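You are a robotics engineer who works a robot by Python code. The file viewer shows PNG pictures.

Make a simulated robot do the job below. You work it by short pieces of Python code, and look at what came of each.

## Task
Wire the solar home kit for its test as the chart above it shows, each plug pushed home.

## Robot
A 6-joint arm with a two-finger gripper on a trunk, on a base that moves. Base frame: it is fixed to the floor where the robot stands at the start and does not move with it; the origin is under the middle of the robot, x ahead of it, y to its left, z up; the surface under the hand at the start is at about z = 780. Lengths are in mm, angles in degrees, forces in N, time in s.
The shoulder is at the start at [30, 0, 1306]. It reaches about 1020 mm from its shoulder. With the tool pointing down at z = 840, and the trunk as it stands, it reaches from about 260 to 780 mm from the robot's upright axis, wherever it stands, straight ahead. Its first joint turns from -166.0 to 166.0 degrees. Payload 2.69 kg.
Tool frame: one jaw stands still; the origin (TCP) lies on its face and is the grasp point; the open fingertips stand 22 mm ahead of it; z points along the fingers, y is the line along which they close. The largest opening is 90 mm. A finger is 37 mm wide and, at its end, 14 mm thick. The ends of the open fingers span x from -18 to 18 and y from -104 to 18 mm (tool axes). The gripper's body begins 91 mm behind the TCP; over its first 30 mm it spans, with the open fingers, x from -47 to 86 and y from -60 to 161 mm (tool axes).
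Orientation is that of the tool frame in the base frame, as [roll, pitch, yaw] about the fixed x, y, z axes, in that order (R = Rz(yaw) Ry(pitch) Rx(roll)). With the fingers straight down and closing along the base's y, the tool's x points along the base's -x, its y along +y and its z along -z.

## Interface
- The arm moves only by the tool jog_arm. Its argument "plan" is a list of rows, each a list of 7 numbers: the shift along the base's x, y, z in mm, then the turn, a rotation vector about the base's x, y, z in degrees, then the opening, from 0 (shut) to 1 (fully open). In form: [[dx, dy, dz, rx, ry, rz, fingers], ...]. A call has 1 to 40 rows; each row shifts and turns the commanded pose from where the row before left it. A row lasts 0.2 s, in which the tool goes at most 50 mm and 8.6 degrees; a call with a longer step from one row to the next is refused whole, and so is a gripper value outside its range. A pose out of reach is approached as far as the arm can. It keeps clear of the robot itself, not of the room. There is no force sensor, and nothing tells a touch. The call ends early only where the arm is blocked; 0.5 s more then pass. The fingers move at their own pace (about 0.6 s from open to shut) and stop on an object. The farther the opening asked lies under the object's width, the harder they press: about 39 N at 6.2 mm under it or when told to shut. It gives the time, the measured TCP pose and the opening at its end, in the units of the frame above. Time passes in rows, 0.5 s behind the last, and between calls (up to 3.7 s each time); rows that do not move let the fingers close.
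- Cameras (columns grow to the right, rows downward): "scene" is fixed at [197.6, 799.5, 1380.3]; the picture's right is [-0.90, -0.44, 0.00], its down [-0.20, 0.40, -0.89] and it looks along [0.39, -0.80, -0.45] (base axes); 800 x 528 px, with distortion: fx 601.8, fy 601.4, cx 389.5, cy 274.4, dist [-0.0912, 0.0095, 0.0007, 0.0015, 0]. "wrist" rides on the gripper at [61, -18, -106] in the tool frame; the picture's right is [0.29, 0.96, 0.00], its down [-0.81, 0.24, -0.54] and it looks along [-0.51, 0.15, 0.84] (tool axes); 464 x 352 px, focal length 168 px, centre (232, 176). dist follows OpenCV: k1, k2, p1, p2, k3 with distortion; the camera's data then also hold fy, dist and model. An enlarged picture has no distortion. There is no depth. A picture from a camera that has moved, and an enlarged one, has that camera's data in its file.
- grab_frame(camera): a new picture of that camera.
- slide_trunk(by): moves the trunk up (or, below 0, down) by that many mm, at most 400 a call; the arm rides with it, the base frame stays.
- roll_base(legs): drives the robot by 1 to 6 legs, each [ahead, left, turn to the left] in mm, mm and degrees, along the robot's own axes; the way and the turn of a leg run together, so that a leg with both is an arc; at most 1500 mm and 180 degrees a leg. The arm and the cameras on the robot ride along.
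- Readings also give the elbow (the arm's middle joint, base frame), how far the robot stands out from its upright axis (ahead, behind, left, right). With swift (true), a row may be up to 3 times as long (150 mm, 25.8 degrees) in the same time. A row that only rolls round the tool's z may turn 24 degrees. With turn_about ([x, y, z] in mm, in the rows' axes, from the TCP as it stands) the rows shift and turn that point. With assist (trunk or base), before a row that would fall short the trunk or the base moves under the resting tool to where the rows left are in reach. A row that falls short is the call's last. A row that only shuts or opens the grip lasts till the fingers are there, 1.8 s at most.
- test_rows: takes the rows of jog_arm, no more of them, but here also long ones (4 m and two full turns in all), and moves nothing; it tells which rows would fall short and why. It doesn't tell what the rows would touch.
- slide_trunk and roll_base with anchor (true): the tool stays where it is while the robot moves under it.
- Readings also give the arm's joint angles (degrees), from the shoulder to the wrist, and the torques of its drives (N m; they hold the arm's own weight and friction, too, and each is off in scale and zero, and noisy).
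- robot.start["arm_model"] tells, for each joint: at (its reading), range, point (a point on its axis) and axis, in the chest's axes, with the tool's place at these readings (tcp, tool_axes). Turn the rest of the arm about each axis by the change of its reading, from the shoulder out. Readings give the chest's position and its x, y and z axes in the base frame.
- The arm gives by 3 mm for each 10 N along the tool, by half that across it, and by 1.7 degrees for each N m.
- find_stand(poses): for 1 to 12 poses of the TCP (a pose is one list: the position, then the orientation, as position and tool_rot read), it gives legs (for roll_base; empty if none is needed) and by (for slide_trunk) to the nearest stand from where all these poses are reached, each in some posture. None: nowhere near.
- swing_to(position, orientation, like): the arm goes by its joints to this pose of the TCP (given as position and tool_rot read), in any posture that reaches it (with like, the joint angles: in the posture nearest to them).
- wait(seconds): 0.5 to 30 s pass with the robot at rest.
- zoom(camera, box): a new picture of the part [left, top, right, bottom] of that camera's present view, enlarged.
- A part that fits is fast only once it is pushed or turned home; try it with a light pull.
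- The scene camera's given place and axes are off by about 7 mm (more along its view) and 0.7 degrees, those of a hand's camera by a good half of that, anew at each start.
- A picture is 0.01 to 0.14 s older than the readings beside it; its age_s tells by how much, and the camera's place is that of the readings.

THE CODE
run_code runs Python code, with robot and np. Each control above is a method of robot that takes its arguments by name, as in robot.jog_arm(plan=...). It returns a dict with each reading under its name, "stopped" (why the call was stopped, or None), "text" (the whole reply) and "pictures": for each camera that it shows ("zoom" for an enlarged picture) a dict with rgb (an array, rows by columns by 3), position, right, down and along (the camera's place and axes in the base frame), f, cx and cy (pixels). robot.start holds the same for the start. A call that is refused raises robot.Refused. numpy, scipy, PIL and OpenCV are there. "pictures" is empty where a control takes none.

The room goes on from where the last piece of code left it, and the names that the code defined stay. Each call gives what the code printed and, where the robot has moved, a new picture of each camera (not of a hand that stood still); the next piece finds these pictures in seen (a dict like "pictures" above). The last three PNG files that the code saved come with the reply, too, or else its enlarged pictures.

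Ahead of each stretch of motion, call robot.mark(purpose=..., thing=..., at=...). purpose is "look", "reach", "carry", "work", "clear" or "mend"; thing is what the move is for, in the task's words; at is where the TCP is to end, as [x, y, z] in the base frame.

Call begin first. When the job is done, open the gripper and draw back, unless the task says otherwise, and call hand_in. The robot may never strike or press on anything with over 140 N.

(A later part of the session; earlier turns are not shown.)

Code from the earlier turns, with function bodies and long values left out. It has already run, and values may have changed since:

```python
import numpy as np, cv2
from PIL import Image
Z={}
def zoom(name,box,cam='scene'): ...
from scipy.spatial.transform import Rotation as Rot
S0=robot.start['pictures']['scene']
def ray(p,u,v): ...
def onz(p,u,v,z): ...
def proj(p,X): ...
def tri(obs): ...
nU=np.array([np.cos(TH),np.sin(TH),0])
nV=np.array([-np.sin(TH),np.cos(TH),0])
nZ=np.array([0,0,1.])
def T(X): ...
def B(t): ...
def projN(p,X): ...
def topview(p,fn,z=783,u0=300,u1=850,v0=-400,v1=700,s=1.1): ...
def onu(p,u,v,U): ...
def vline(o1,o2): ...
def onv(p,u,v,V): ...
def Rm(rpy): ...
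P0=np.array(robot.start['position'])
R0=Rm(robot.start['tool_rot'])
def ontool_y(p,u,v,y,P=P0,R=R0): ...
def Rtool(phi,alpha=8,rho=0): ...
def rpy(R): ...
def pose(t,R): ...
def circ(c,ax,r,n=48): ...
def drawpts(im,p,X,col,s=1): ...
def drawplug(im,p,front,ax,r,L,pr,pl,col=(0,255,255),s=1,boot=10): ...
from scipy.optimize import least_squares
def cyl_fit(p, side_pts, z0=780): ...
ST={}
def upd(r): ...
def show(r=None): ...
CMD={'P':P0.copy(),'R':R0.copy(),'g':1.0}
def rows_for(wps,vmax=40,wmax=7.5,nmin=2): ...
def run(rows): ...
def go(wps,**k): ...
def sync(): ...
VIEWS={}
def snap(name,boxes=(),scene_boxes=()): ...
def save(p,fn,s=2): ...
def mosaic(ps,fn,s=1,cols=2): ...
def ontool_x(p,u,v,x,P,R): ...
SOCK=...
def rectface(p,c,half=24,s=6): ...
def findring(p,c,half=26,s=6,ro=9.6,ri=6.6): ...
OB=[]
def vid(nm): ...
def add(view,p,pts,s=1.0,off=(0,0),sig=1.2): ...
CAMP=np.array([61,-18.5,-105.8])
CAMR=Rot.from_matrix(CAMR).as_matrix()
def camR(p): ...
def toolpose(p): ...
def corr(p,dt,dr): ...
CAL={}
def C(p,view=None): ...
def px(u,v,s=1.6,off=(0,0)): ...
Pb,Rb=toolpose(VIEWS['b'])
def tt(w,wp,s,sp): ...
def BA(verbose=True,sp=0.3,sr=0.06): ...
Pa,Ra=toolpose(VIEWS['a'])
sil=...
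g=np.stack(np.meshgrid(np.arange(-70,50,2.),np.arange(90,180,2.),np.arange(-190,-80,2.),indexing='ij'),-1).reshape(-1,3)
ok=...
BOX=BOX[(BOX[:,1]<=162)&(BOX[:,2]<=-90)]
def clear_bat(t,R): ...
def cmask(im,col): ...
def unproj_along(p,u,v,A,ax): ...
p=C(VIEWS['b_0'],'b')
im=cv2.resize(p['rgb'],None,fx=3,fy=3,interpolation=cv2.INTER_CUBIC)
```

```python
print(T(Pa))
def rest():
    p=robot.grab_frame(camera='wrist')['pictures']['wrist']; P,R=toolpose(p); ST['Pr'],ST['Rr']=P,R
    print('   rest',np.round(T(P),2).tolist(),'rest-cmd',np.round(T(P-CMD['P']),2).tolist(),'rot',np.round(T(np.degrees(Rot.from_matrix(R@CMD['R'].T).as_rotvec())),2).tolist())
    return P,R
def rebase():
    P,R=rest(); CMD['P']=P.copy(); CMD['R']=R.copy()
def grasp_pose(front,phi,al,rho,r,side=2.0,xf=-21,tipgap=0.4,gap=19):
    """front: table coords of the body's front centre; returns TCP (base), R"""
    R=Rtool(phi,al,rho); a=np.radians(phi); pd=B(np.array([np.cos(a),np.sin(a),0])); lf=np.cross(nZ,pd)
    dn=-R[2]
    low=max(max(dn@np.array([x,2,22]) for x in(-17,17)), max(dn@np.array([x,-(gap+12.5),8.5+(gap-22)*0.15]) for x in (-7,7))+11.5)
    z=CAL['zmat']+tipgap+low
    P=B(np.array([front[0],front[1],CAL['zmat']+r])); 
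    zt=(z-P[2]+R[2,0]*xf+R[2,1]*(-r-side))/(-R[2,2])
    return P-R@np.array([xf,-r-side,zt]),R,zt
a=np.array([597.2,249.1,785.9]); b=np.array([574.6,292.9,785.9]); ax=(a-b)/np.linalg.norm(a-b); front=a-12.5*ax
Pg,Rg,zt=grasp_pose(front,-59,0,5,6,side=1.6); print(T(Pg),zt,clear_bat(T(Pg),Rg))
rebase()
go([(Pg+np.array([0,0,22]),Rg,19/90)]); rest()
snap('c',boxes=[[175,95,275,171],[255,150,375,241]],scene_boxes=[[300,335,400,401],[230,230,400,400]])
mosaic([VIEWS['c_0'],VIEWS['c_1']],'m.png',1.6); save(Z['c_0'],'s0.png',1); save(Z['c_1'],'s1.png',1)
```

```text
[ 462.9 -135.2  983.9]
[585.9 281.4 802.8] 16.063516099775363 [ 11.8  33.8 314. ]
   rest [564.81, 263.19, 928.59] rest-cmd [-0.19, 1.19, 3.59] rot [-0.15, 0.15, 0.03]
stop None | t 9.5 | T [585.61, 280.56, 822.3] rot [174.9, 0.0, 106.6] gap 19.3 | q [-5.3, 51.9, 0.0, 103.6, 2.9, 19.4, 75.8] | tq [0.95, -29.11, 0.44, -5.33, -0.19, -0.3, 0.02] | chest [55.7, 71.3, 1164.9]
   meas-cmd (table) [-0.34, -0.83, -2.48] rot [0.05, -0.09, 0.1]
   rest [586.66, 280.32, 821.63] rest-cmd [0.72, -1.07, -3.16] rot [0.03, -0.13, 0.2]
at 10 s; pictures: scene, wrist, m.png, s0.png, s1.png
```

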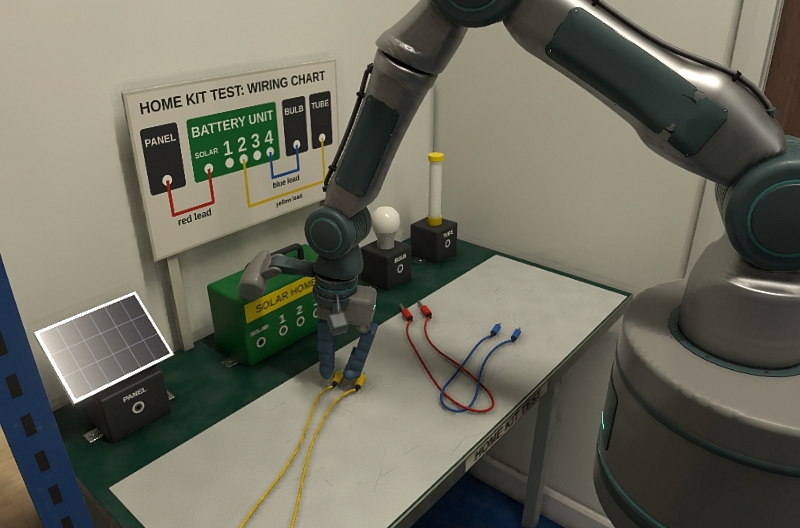

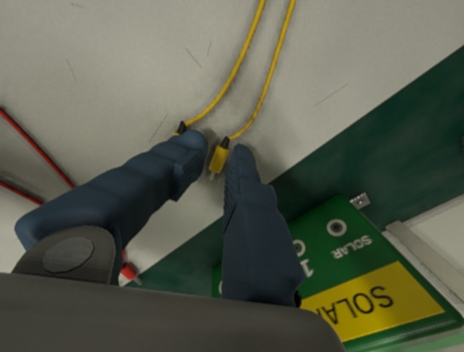

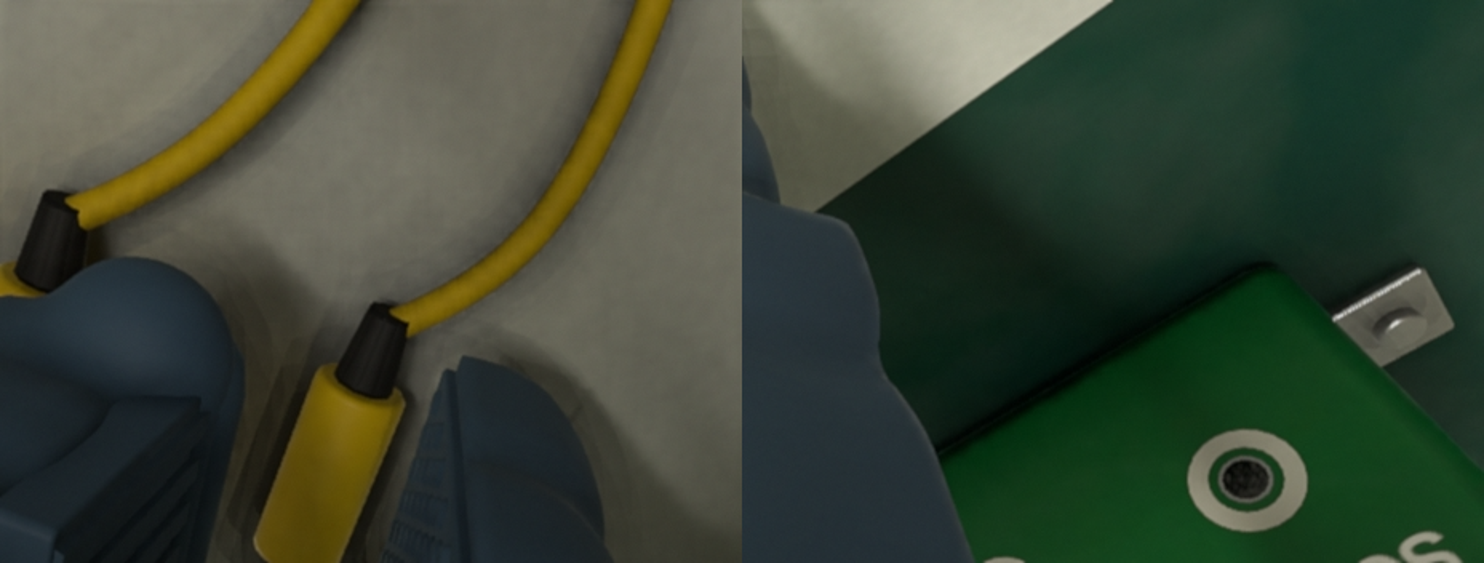

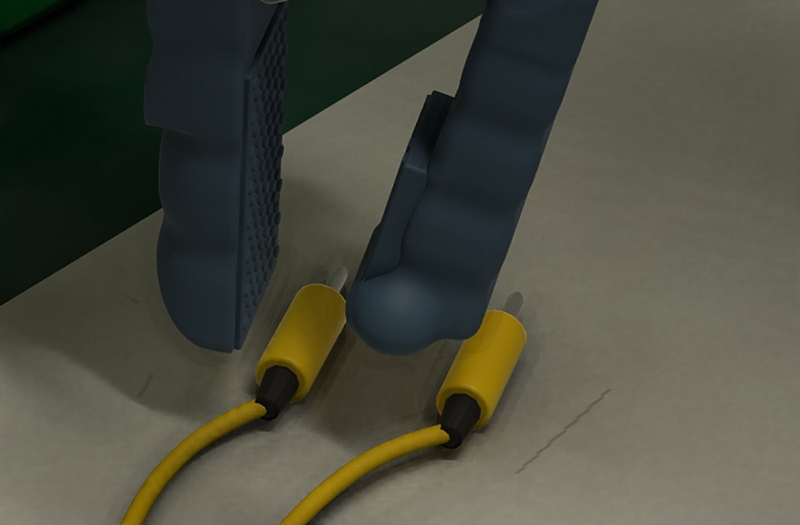

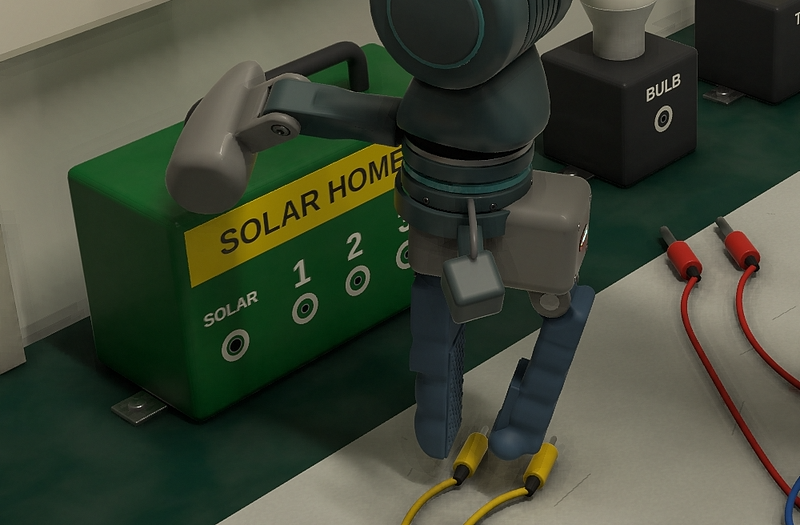

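```python
def box_at(p,X,w=60):
    u,v=proj(p,X); h=w*352/464
    l=min(max(u-w/2,0),464-w); t=min(max(v-h/2,0),352-h); return [int(l),int(t),int(l+w),int(t+h)]
def wz(name,X,w=78):
    p=VIEWS[name]; q=robot.zoom(camera='wrist',box=box_at(C(p),X,w))['pictures']['zoom']; q['P']=p['P']; q['R']=p['R']; return q
def sz(X,w=134):
    p=C(S0); u,v=proj(p,X); h=w*528/800; l=min(max(u-w/2,0),800-w); t=min(max(v-h/2,0),528-h)
    return robot.zoom(camera='scene',box=[int(l),int(t),int(l+w),int(t+h)])['pictures']['zoom']
def addsock(name,ks,thr=0.7):
    tiles=[]
    for k in ks:
        q=wz(name,B(CAL['X']['s'+k])); uv,c,sc,im=findring(C(q),CAL['X']['s'+k],half=17)
        print('  sock',k,np.round(c-CAL['X']['s'+k],2).tolist(),round(sc,2)); im=im.copy(); cv2.circle(im,(90,90),58,(255,0,0)); tiles.append(im)
        if sc>thr: OB.append((name,q,'s'+k,np.array(uv),0.5))
    return tiles
def addmarks(name,ms):
    """match mat scratches by correlation with the scene camera"""
    pass
tiles=addsock('c','S')
qF=wz('c',B((CAL['X']['mF1']+CAL['X']['mF2'])/2)); qP=wz('c',B(front-10*ax),70)
ims=[]
for q in (qF,qP):
    p=C(q); im=cv2.resize(p['rgb'],None,fx=2,fy=2,interpolation=cv2.INTER_CUBIC)
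    drawplug(im,p,B(front),B(ax),6,26,1.75,14,s=2)
    for m in ('mF1','mF2'): drawpts(im,p,circ(B(CAL['X'][m]),nZ,1.0),(255,0,0),2)
    ims.append(im)
mosaic(ims,'m.png',0.85)
p=C(Z['c_0']); im=p['rgb'].copy(); drawplug(im,p,B(front),B(ax),6,26,1.75,14)
for k,f in CAL['F'].items(): drawpts(im,p,circ(ST['Pr']+ST['Rr']@f,p['along'],0.6),(255,0,0))
Image.fromarray(im).save('s0.png')
print('plug front in tool now',ST['Rr'].T@(B(front)-ST['Pr']))
```

```text
sock S [0.0, -0.92, 0.68] 0.9
plug front in tool now [-19.7  -9.5  35. ]
at 10 s; pictures: m.png, s0.png
```

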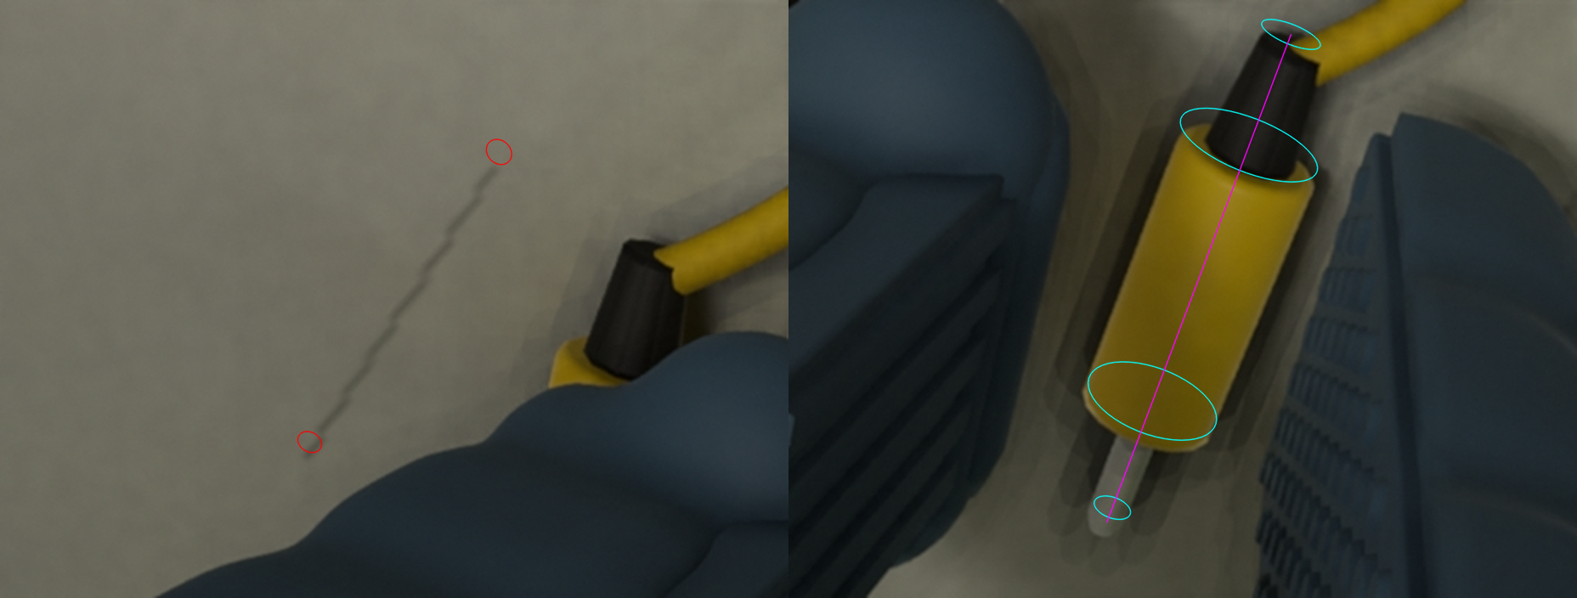

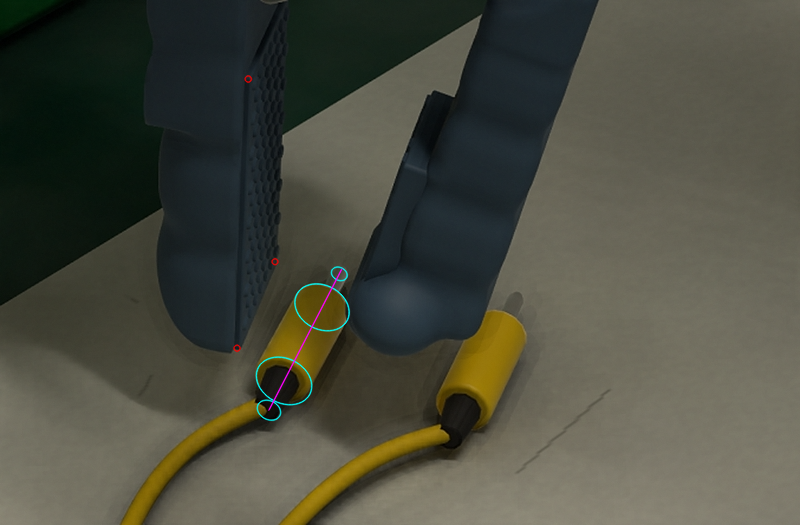

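```python
add('c',qF,dict(mF1=(494,168),mF2=(305,458)),1.7,sig=2)
add('c',qP,dict(pYAtip=(1106,520),pYAboot=(1291,50)),1.7,(789,0),sig=2)
add('b',VIEWS['b_0'],dict(pYAtip=(376,466),pYAboot=(504,213)),1.5,sig=1.5)
add('scene',Z['yel'],dict(pYAtip=(345,101),pYAboot=(252,283)),sig=2)
# tool-frame points: (view, picture, name, uv, sigma, is_scene)
FO=[(o[0] if o[0]!='scene' else 'b',o[1],o[2],o[3],o[4],o[0]=='scene') for o in OB if o[2][0]=='f']
OB[:]=[o for o in OB if o[2][0]!='f']
FO+=[('c',Z['c_0'],'fNB',np.array([238,347.]),1.5,True),('c',Z['c_0'],'fNT',np.array([249,79.]),1.5,True)]
def BA(verbose=True,sp=0.3,sr=0.06):
    names=sorted({o[2] for o in OB}); views=sorted(({o[0] for o in OB}|{o[0] for o in FO})-{'scene'}); fn=sorted({o[2] for o in FO})
    X0=[]
    for n in names:
        if n in CAL.get('X',{}): X0.append(CAL['X'][n]); continue
        ob=[o for o in OB if o[2]==n][0]
        X0.append(SOCK[n[1:]] if n[0]=='s' else T(onz(C(ob[1]),*ob[3],780 if n[0]=='m' else 787)))
    x0=np.r_[CAL['scene'],CAL['wrist'],780,723,0,820,np.zeros(6*len(views)),np.ravel([CAL['F'].get(f,np.array([0,-6,16.])) for f in fn]),np.ravel(X0)]; nf=16+6*len(views); nv=nf+3*len(fn)
    pre=[(o[0],camR(o[1]),np.array(o[1]['position']),o[1],names.index(o[2]),o[3],o[4]) for o in OB]
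    pref=[(o[0],camR(o[1]),np.array(o[1]['position']),o[1],fn.index(o[2]),o[3],o[4],o[5],camR(VIEWS[o[0]]),np.array(VIEWS[o[0]]['position'])) for o in FO]
    rv=lambda v:cv2.Rodrigues(np.radians(v))[0]
    def res(x,det=False):
        X=x[nv:].reshape(-1,3); Fp=x[nf:nv].reshape(-1,3); out=[]
        dv={v:x[16+6*i:22+6*i] for i,v in enumerate(views)}
        d={'scene':x[:6]}; d.update({v:x[6:12]+dv[v] for v in views})
        dR={k:rv(v[3:]) for k,v in d.items()}
        pj=lambda p,c:np.array([p['cx']+p['f']*c[0]/c[2],p['cy']+p['f']*c[1]/c[2]])
        for v,R,Cc,p,i,uv,sg in pre:
            out.append((pj(p,(R@dR[v]).T@(B(X[i])-Cc-R@d[v][:3]))-uv)/sg)
        for v,R,Cc,p,i,uv,sg,issc,Rw,Cw in pref:
            Xw=Cw+Rw@dv[v][:3]+Rw@rv(dv[v][3:])@CAMR.T@(Fp[i]-CAMP); k='scene' if issc else v
            out.append((pj(p,(R@dR[k]).T@(Xw-Cc-R@d[k][:3]))-uv)/sg)
        if det: return out
        out=list(np.ravel(out))
        out+=list(x[:3]/7)+list(x[3:6]/0.6)+list(x[6:9]/np.array([3,3,5]))+list(x[9:12]/0.4)
        for i in range(len(views)): out+=list(x[16+6*i:19+6*i]/sp)+list(x[19+6*i:22+6*i]/sr)
        for n,Xi in zip(names,X):
            if n[0]=='m': out.append((Xi[2]-x[12])/0.1)
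            if n[0]=='p': out.append((Xi[2]-x[12]-(7.5 if n[1]=='R' else 6))/0.3)
            if n[0]=='s': out+=[(Xi[2]-x[15])/0.1,(Xi[0]-x[13]-x[14]*(Xi[1]-200)/1000)/(0.1 if n[1] in 'S1234' else 0.4)]
        F=dict(zip(fn,Fp)); F4=[F[k] for k in('fNB','fFB','fNT','fFT')]
        out+=[((F['fNB'][2]+F['fFB'][2])/2-22)/0.7,np.mean([f[0] for f in F4])/0.8,(np.mean([f[1] for f in F4])-0.5)/0.6]
        CAL['F']=F
        return np.array(out)
    s=least_squares(res,x0,loss='soft_l1',f_scale=2.0,x_scale='jac'); x=s.x; res(x)
    cov=np.linalg.inv(s.jac.T@s.jac); sd=np.sqrt(np.diag(cov))
    CAL.update(scene=x[:6],wrist=x[6:12],zmat=x[12],X={n:x[nv+3*i:nv+3*i+3] for i,n in enumerate(names)},views={v:x[16+6*i:22+6*i] for i,v in enumerate(views)},k=x[14],sd={n:sd[nv+3*i:nv+3*i+3] for i,n in enumerate(names)})
    if verbose:
        f=lambda a:np.round(a,2).tolist()
        print('cost',round(s.cost,1),'n',len(OB)+len(FO)); print('scene',f(x[:6]),f(sd[:6])); print('wrist',f(x[6:12]),f(sd[6:12])); print('zmat,u,k,zs',f(x[12:16]),f(sd[12:16]))
        for v in views[-8:]: print(' ',v,f(CAL['views'][v]))
        for n in names:
            if n[0] in 's': print(' ',n,f(CAL['X'][n]),f(CAL['sd'][n]))
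        print({k:f(v) for k,v in CAL['F'].items()})
        print('big',[(o[0],o[2],f(r)) for o,r in zip(OB+FO,res(x,True)) if np.abs(r).max()>2])
BA()
a=CAL['X']['pYAtip']; b=CAL['X']['pYAboot']; ax=(a-b)/np.linalg.norm(a-b); front=a-12.3*ax; print(a,b,front)
Pg,Rg,zt=grasp_pose(front,-59,0,5,6,side=1.6); print(T(Pg),zt,T(Pg-ST['Pr']))
```

```text
cost 18.7 n 64
scene [-3.27, -5.08, 0.64, -0.31, -0.15, 0.4] [2.06, 1.38, 2.66, 0.07, 0.1, 0.08]
wrist [0.59, -1.78, -6.8, -0.43, 0.59, 0.18] [0.67, 0.74, 1.05, 0.07, 0.07, 0.1]
zmat,u,k,zs [779.64, 723.84, 5.76, 820.0] [0.87, 0.6, 2.1, 0.89]
  a [-0.09, 0.17, -0.23, -0.08, -0.02, -0.01]
  b [-0.04, 0.11, 0.44, 0.0, -0.02, 0.0]
  c [0.02, -0.28, -0.17, 0.04, 0.03, 0.02]
  w0 [0.09, -0.04, 0.03, 0.02, 0.03, -0.01]
  s1 [724.22, 265.14, 820.0] [0.68, 0.67, 0.89]
  s2 [723.98, 225.07, 819.99] [0.63, 0.62, 0.89]
  s3 [723.75, 184.98, 819.99] [0.59, 0.57, 0.89]
  s4 [723.51, 144.85, 819.99] [0.56, 0.52, 0.9]
  sB [722.47, -55.75, 819.99] [0.56, 0.48, 0.9]
  sP [725.85, 545.94, 820.01] [1.15, 1.18, 0.9]
  sS [724.52, 315.27, 820.0] [0.74, 0.74, 0.89]
  sT [721.43, -226.06, 820.02] [0.76, 0.61, 0.9]
{'fFB': [-16.92, 0.57, 23.2], 'fFT': [-15.48, 0.72, -44.1], 'fNB': [15.55, 0.31, 21.11], 'fNT': [16.31, 0.14, -45.56]}
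big []
[597.3 248.8 785.6] [575.5 291.9 785.5] [591.7 259.8 785.6]
[586.2 281.  802.3] 16.063516099775363 [ -0.4   0.7 -19.3]
at 10 s; pictures: none, as the robot has not moved
```

```python
rebase()
go([(Pg,Rg,19/90)],vmax=10); P,R=rest()
if abs(P[2]-Pg[2])<0.8:
    run([[0,0,0,0,0,0,0]]); CMD['g']=0; rest()
snap('d',boxes=[[175,125,265,193]],scene_boxes=[[300,345,400,411]])
save(VIEWS['d_0'],'m.png',2); save(Z['d_0'],'s0.png',1)
```

```text
rest [586.66, 280.32, 821.63] rest-cmd [0.72, -1.07, -3.16] rot [0.03, -0.13, 0.2]
stop None | t 10.4 | T [584.13, 282.66, 805.4] rot [174.7, -0.1, 106.7] gap 19.3 | q [-5.3, 53.9, 0.0, 103.0, 3.5, 17.8, 75.1] | tq [1.88, -24.81, 0.67, -3.57, -0.29, 0.23, -0.08] | chest [53.8, 71.6, 1167.3]
   meas-cmd (table) [-2.09, 1.68, 3.09] rot [0.24, -0.21, 0.2]
   rest [585.8, 281.7, 803.87] rest-cmd [-0.43, 0.72, 1.57] rot [0.12, -0.35, 0.31]
at 10 s; pictures: scene, wrist, m.png, s0.png
```

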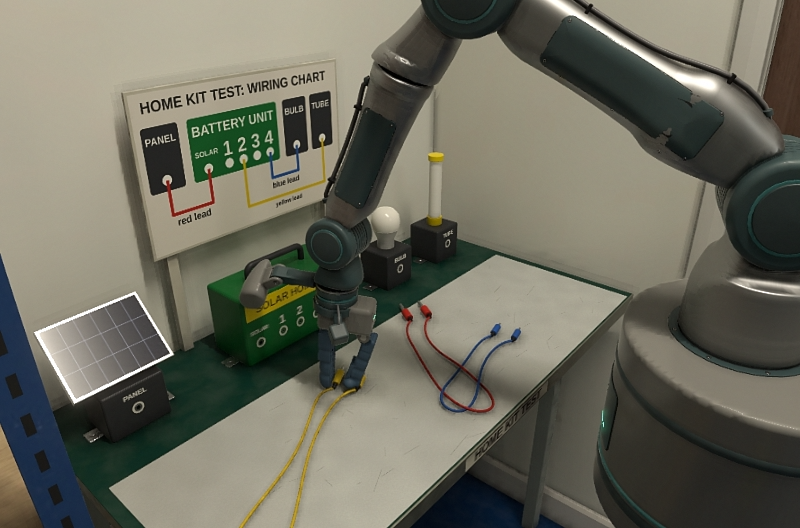

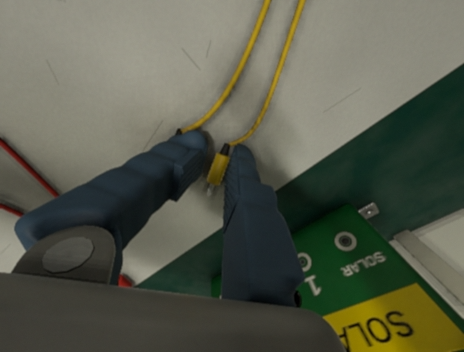

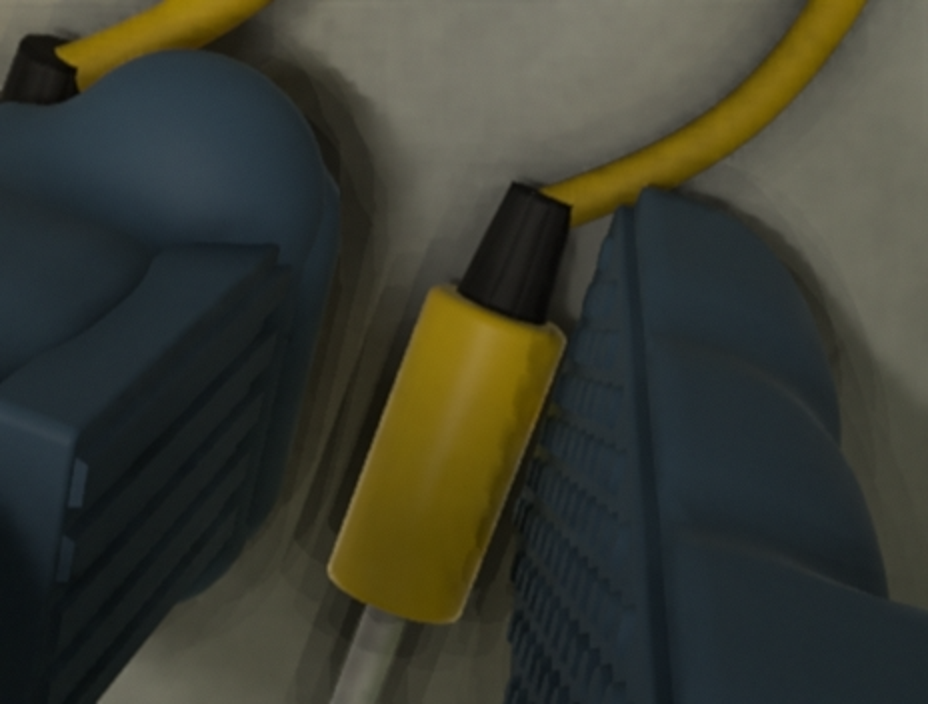

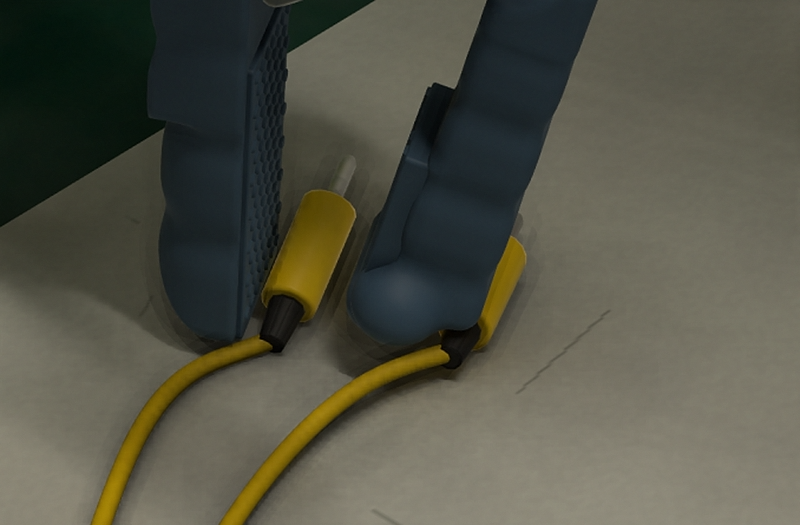

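```python
lf=Rg[:,1].copy(); lf[2]=0; lf/=np.linalg.norm(lf)
robot.mark(purpose='mend',thing='yellow lead, plug for socket 2',at=[float(x) for x in Pg+4.5*lf])
Pn=CMD['P'].copy()
run([[0,0,5.5,0,0,0,19/90],list(map(float,4.5*lf))+[0,0,0,19/90],[0,0,-3,0,0,0,19/90],[0,0,-2.2,0,0,0,19/90]]); rest()
snap('e',boxes=[[175,125,265,193]],scene_boxes=[[300,345,400,411]])
save(VIEWS['e_0'],'m.png',2); save(Z['e_0'],'s0.png',1)
```

```text
stop None | t 11.4 | T [587.64, 283.88, 803.5] rot [174.9, -0.1, 106.3] gap 19.3 | q [-5.4, 54.4, 0.0, 102.1, 3.4, 18.3, 75.9] | tq [0.73, -29.02, 0.95, -5.19, -0.09, -0.23, -0.1] | chest [55.3, 71.0, 1165.0]
   meas-cmd (table) [-2.44, 0.58, 0.89] rot [0.14, -0.03, -0.2]
   rest [589.2, 282.9, 802.31] rest-cmd [-0.88, -0.39, -0.29] rot [0.15, -0.21, -0.23]
at 12 s; pictures: scene, wrist, m.png, s0.png
```

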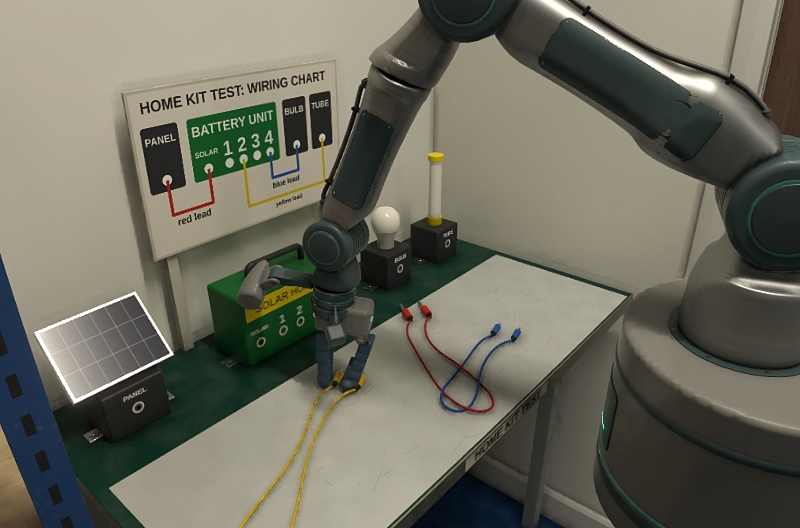

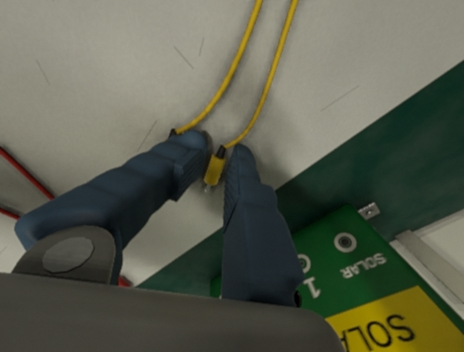

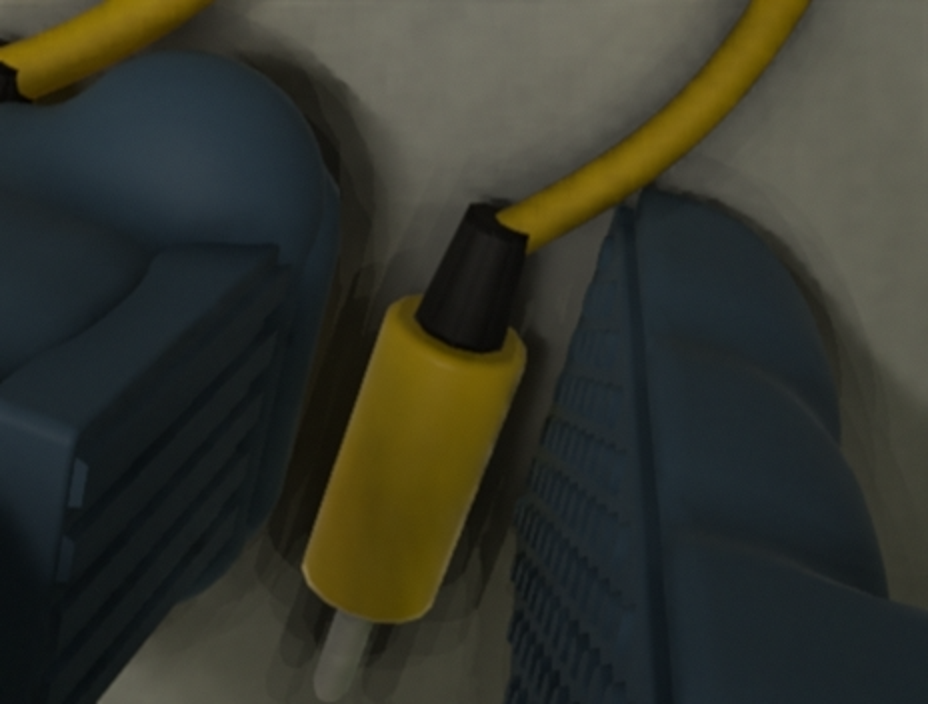

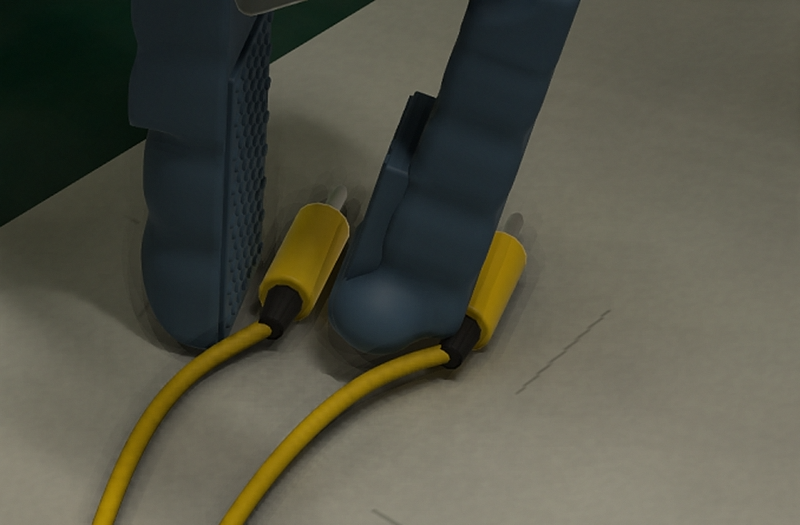

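```python
robot.mark(purpose='reach',thing='yellow lead, plug for socket 2',at=[float(x) for x in CMD['P']])
run([[0,0,0,0,0,0,0]]); rest()
snap('f',boxes=[[175,130,265,198]],scene_boxes=[[300,345,400,411]])
save(VIEWS['f_0'],'m.png',2); save(Z['f_0'],'s0.png',1)
```

```text
stop None | t 12.3 | T [587.62, 283.56, 803.3] rot [174.9, -0.1, 106.2] gap 0.2 | q [-5.4, 54.4, 0.0, 102.1, 3.3, 18.3, 75.9] | tq [0.94, -27.72, 0.71, -5.25, -0.06, -0.22, -0.1] | chest [55.2, 71.0, 1165.0]
   meas-cmd (table) [-2.46, 0.27, 0.69] rot [0.14, -0.03, -0.3]
   rest [589.26, 282.67, 802.09] rest-cmd [-0.82, -0.63, -0.52] rot [0.12, -0.16, -0.23]
at 12 s; pictures: scene, wrist, m.png, s0.png
```

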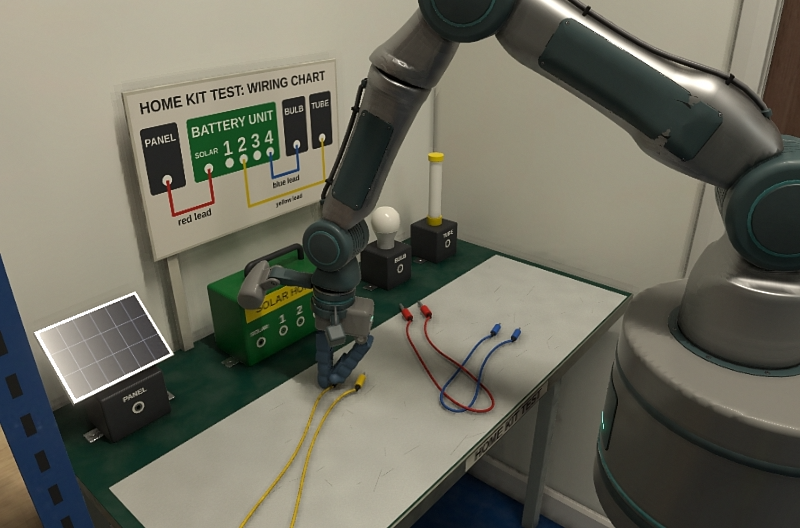

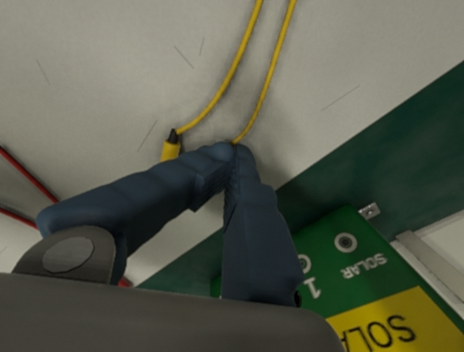

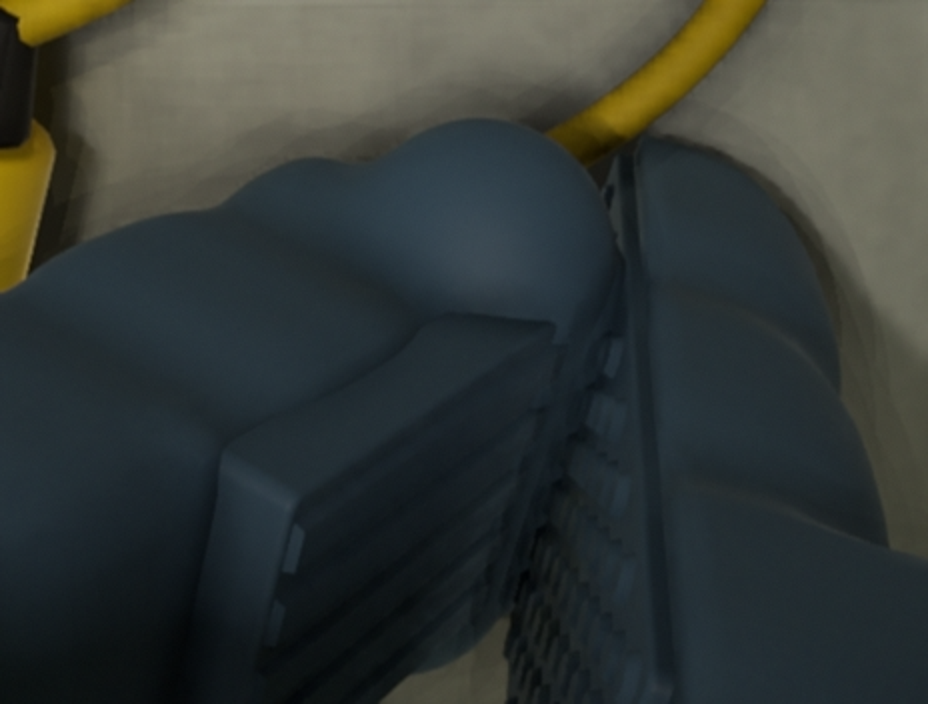

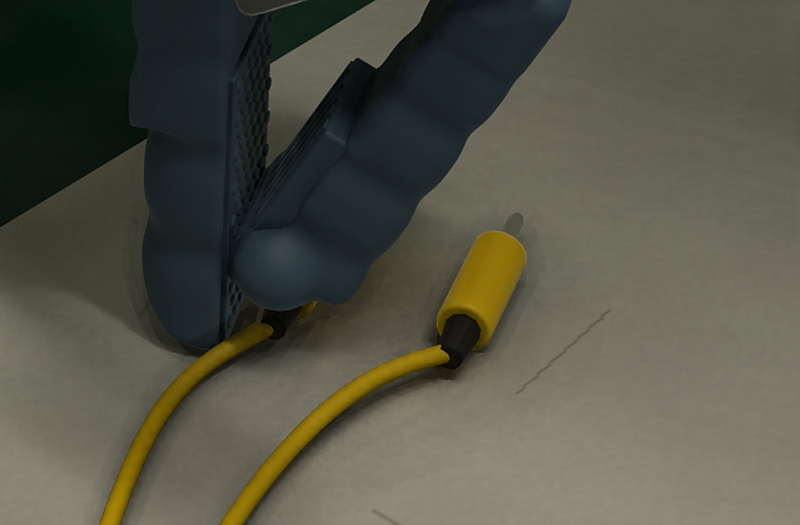

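```python
def tt2(v,wp,sp,s=2,zs=None):
    P,R=toolpose(VIEWS[v]); X,r=tri([(C(VIEWS[v+'_0']),*px(*wp,s)),(C(Z[zs or v+'_0']),*sp)]); return np.round(R.T@(X-P),2),np.round(r,2)
for n,v,w,s in [('bulb e','e',(190,185),(376,308)),('bulb f','f',(478,260),(277,267)),('padtop e','e',(75,440),(389,166)),('padtop f','f',(297,500),(326,135)),('padlow e','e',(277,246),(347,281)),('padlow f','f',(555,324),(252,233))]:
    print(n,*tt2(v,w,s))
Pf,Rf=toolpose(VIEWS['f'])
print('view dir',Rf.T@ray(C(Z['f_0']),300,280)[1]*100)
zf=sz(Pf+Rf@np.array([0,-25,-35.]),134); Z['fz']=zf; save(zf,'s0.png',2)
ims=[]
for v in 'ef':
    im=Z[v+'_0']['rgb'][130:400,130:530]; ims.append(im)
mosaic(ims,'m.png',2)
```

```text
bulb e [ 15.  -31.4   4.8] [0.5 0.5]
bulb f [13.3 -9.9  0.4] [0.5 0.5]
padtop e [ 14.2 -31.5 -30. ] [0. 0.]
padtop f [ 14.2 -18.5 -35.1] [0.2 0.2]
padlow e [ 14.3 -24.6   0.1] [0.2 0.2]
padlow f [13.9 -4.4 -7.5] [0.4 0.4]
view dir [-77.   16.9  61.5]
at 12 s; pictures: s0.png, m.png
```

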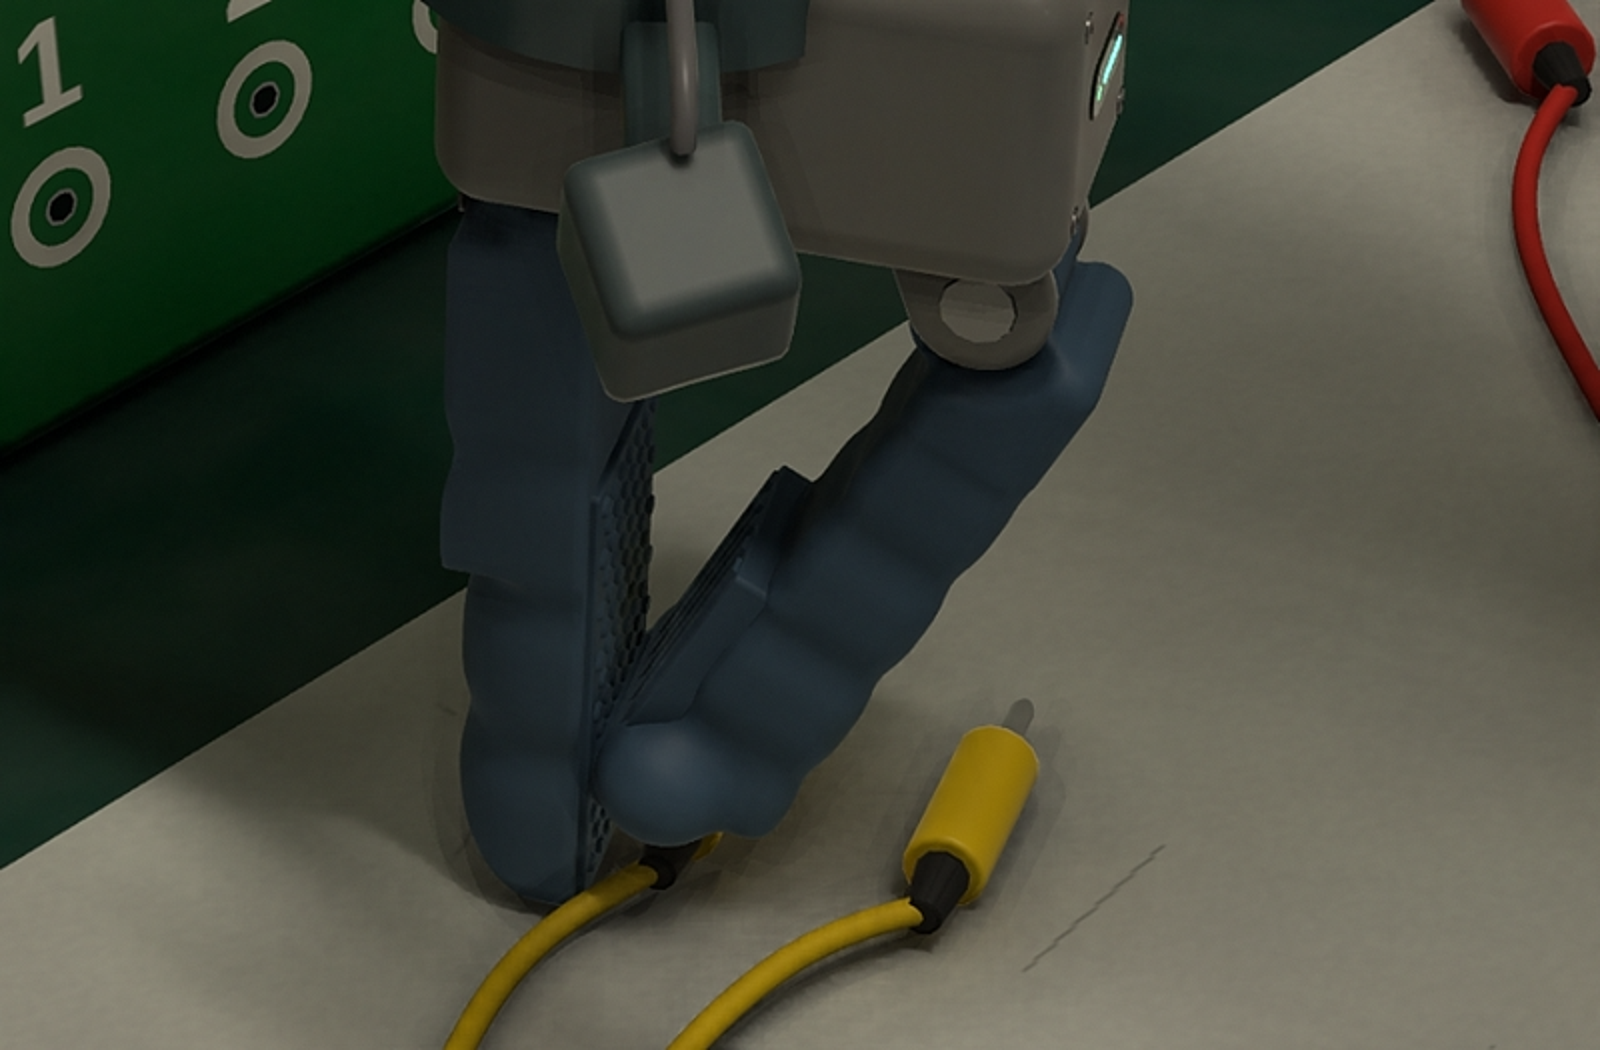

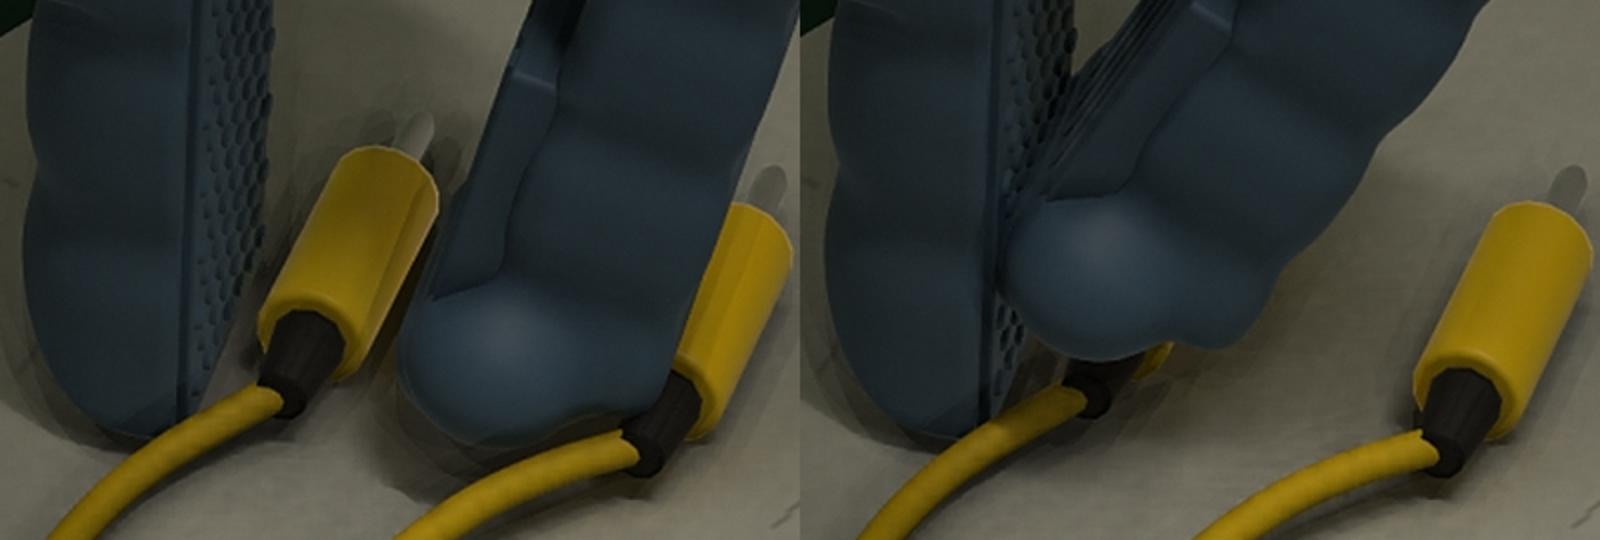

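```python
for x in (6,9,12,15):
    print(x,'scene heel',ontool_x(C(Z['fz']),*px(768,833,2),x,Pf,Rf),'bulb bottom',ontool_x(C(Z['fz']),*px(672,843,2),x,Pf,Rf),'| wrist heel',ontool_x(C(VIEWS['f_0']),*px(305,158,2),x,Pf,Rf),'bulb',ontool_x(C(VIEWS['f_0']),*px(478,118,2),x,Pf,Rf))
HG=np.array([-45.2,-84.7])
def fpt(p0,gap):
    th=-np.radians((gap-0.2)*14.2/19.1); d=np.array(p0)-HG
    return HG+np.array([d[0]*np.cos(th)+d[1]*np.sin(th),-d[0]*np.sin(th)+d[1]*np.cos(th)])
def capsule(c,l,r):
    out=[]
    for x in (-l,l):
        u=np.random.default_rng(0).normal(size=(3000,3)); u/=np.linalg.norm(u,axis=1)[:,None]; out.append(np.array([x,*c])+r*u)
    return np.vstack(out)
def outline(im,p,X,col,s):
    a,b=projN(p,X); h=cv2.convexHull((np.stack([(a+.5)*s-.5,(b+.5)*s-.5],-1)*16).astype(np.int32)); cv2.polylines(im,[h],True,col,1,cv2.LINE_AA,4)
def showfing(bulb,heel):
    ims=[]
    for v,gap in (('e',19.3),('f',0.2)):
        P,R=toolpose(VIEWS[v])
        for p,s,crop in ((C(VIEWS[v+'_0']),1.5,(0,0)),(C(Z[v+'_0']),3,(560,600))):
            im=cv2.resize(p['rgb'],None,fx=s,fy=s,interpolation=cv2.INTER_CUBIC); im=np.clip(im*1.6,0,255).astype(np.uint8)
            for (c,l,r),col in ((bulb,(0,255,255)),(heel,(255,0,255))): outline(im,p,P+capsule(fpt(c,gap),l,r)@R.T,col,s)
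            x0=crop[0]+(300 if v=='e' and s==3 else 0); ims.append(im[crop[1]:crop[1]+520,x0:x0+690])
    mosaic(ims,'m.png',1)
showfing(((-9.8,-1.5),10,9.5),((-23,2),8,6))
```

```text
6 scene heel [  6.  -22.7  12.1] bulb bottom [ 6.  -9.4 16.7] | wrist heel [  6.  -24.5  25.9] bulb [  6.  -10.4  45.5]
9 scene heel [  9.  -23.3   9.7] bulb bottom [  9.  -10.1  14.2] | wrist heel [  9.  -24.3  19.1] bulb [  9.  -10.9  37.7]
12 scene heel [ 12.  -24.    7.3] bulb bottom [ 12.  -10.7  11.8] | wrist heel [ 12.  -24.   12.3] bulb [ 12.  -11.3  29.9]
15 scene heel [ 15.  -24.6   4.9] bulb bottom [ 15.  -11.4   9.4] | wrist heel [ 15.  -23.8   5.5] bulb [ 15.  -11.8  22.1]
at 12 s; pictures: m.png
```

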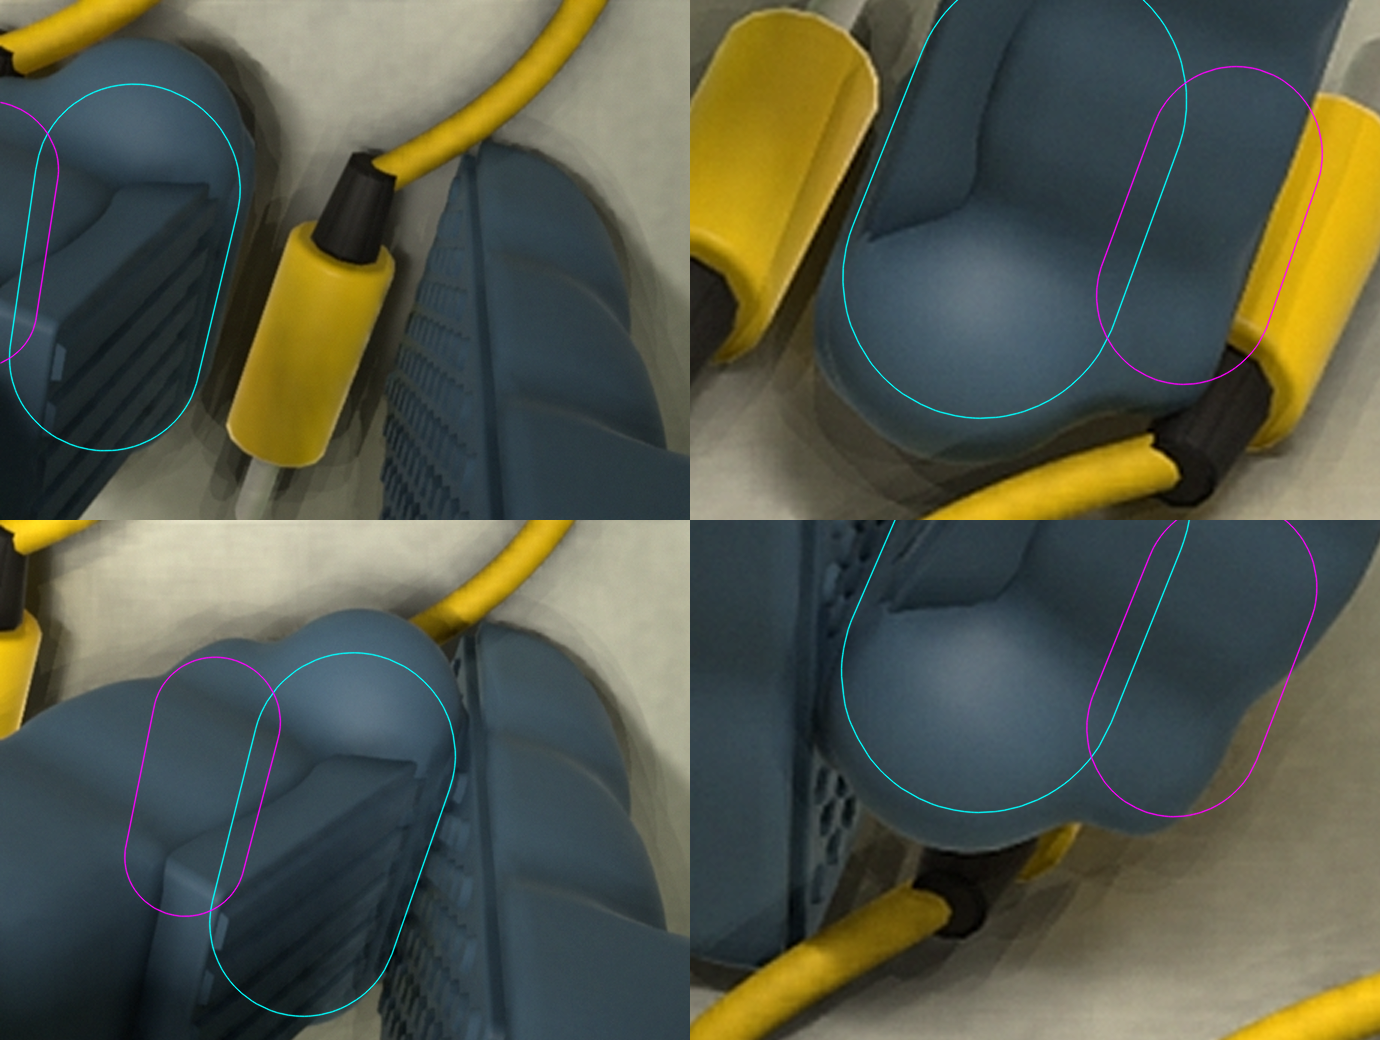

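```python
BULB=((-9.6,-1.0),13.6,9.6); HEEL=((-21.8,1.0),11,5.5)
showfing(BULB,HEEL)
def analyse(rho,r,verbose=True):
    s,c=np.sin(np.radians(rho)),np.cos(np.radians(rho)); n=np.array([-s,c])
    for gap in np.arange(25,-0.1,-0.05):
        b=fpt(BULB[0],gap); h=fpt(HEEL[0],gap); ds=[n@np.array([1.0,22]),n@b+BULB[2],n@h+HEEL[2]]; d0=max(ds)
        zp=(d0-r-r*s)/c; pc=np.array([-r,zp])
        if np.linalg.norm(pc-b)<=r+BULB[2]:
            if verbose: print(f'rho {rho} r {r} gap {gap:.1f} zp {zp:.1f} beta {np.degrees(np.arcsin((zp-b[1])/(r+BULB[2]))):.0f} depths',np.round(ds,1))
            return gap,zp
for r in (6,7.5):
    for rho in (5,10,15,18,20,22,25,28): analyse(rho,r)
for gap in (10,12,14,16):
    for rho in (18,20,22):
        s,c=np.sin(np.radians(rho)),np.cos(np.radians(rho)); n=np.array([-s,c]); hh=np.array([-c,-s]); b=fpt(BULB[0],gap); h=fpt(HEEL[0],gap)
        ds=np.array([n@np.array([1.0,22]),n@b+BULB[2],n@h+HEEL[2]]); d0=ds.max(); e=d0-n@np.array([0,22])
        lo=(6+(6-e)*s)/c; hb=hh@(b-np.array([0,22])); hi=hb-np.sqrt(15.6**2-(d0-n@b-6)**2)
        print(gap,rho,np.round(d0-ds,1),'plug h range',round(lo,1),round(hi,1),'outer',round(hh@(h-np.array([0,22]))+5.5,1))
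```

```text
rho 15 r 6 gap 4.9 zp 13.9 beta 56 depths [21.  14.4 14.7]
rho 18 r 6 gap 6.0 zp 13.4 beta 50 depths [20.6 15.9 16.6]
rho 20 r 6 gap 6.5 zp 13.1 beta 47 depths [20.3 16.8 17.9]
rho 22 r 6 gap 7.0 zp 12.7 beta 44 depths [20.  17.7 19.1]
rho 25 r 6 gap 6.7 zp 12.9 beta 46 depths [19.5 18.3 20.2]
rho 28 r 6 gap 5.7 zp 13.6 beta 52 depths [19.  18.1 20.8]
rho 5 r 7.5 gap 10.2 zp 13.7 beta 39 depths [21.8 14.3 11.7]
rho 10 r 7.5 gap 10.9 zp 12.9 beta 35 depths [21.5 16.4 14.7]
rho 15 r 7.5 gap 11.5 zp 12.0 beta 30 depths [21.  18.5 17.8]
rho 18 r 7.5 gap 11.8 zp 11.4 beta 28 depths [20.6 19.8 19.7]
rho 20 r 7.5 gap 11.8 zp 11.4 beta 28 depths [20.3 20.5 20.8]
rho 22 r 7.5 gap 11.3 zp 12.2 beta 31 depths [20.  20.9 21.6]
rho 25 r 7.5 gap 10.5 zp 13.3 beta 37 depths [19.5 21.3 22.7]
rho 28 r 7.5 gap 9.6 zp 14.2 beta 42 depths [19.  21.4 23.6]
10 18 [0.  2.  1.8] plug h range 8.4 10.9 outer 42.5
10 20 [0.  1.1 0.5] plug h range 8.7 10.9 outer 42.8
10 22 [0.8 0.9 0. ] plug h range 8.7 11.3 outer 43.0
12 18 [0.  0.7 0.9] plug h range 8.4 12.4 outer 44.6
12 20 [0.5 0.2 0. ] plug h range 8.5 12.6 outer 44.8
12 22 [1.9 0.6 0. ] plug h range 8.3 13.1 outer 45.0
14 18 [0.5 0.  0.5] plug h range 8.2 14.2 outer 46.7
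14 20 [1.6 0.  0.1] plug h range 8.1 14.5 outer 46.9
14 22 [3.  0.3 0. ] plug h range 7.8 14.9 outer 47.0
16 18 [1.7 0.  0.8] plug h range 7.8 16.3 outer 48.9
16 20 [2.9 0.  0.4] plug h range 7.7 16.5 outer 49.0
16 22 [4. 0. 0.] plug h range 7.4 16.8 outer 49.1
at 12 s; pictures: m.png
```

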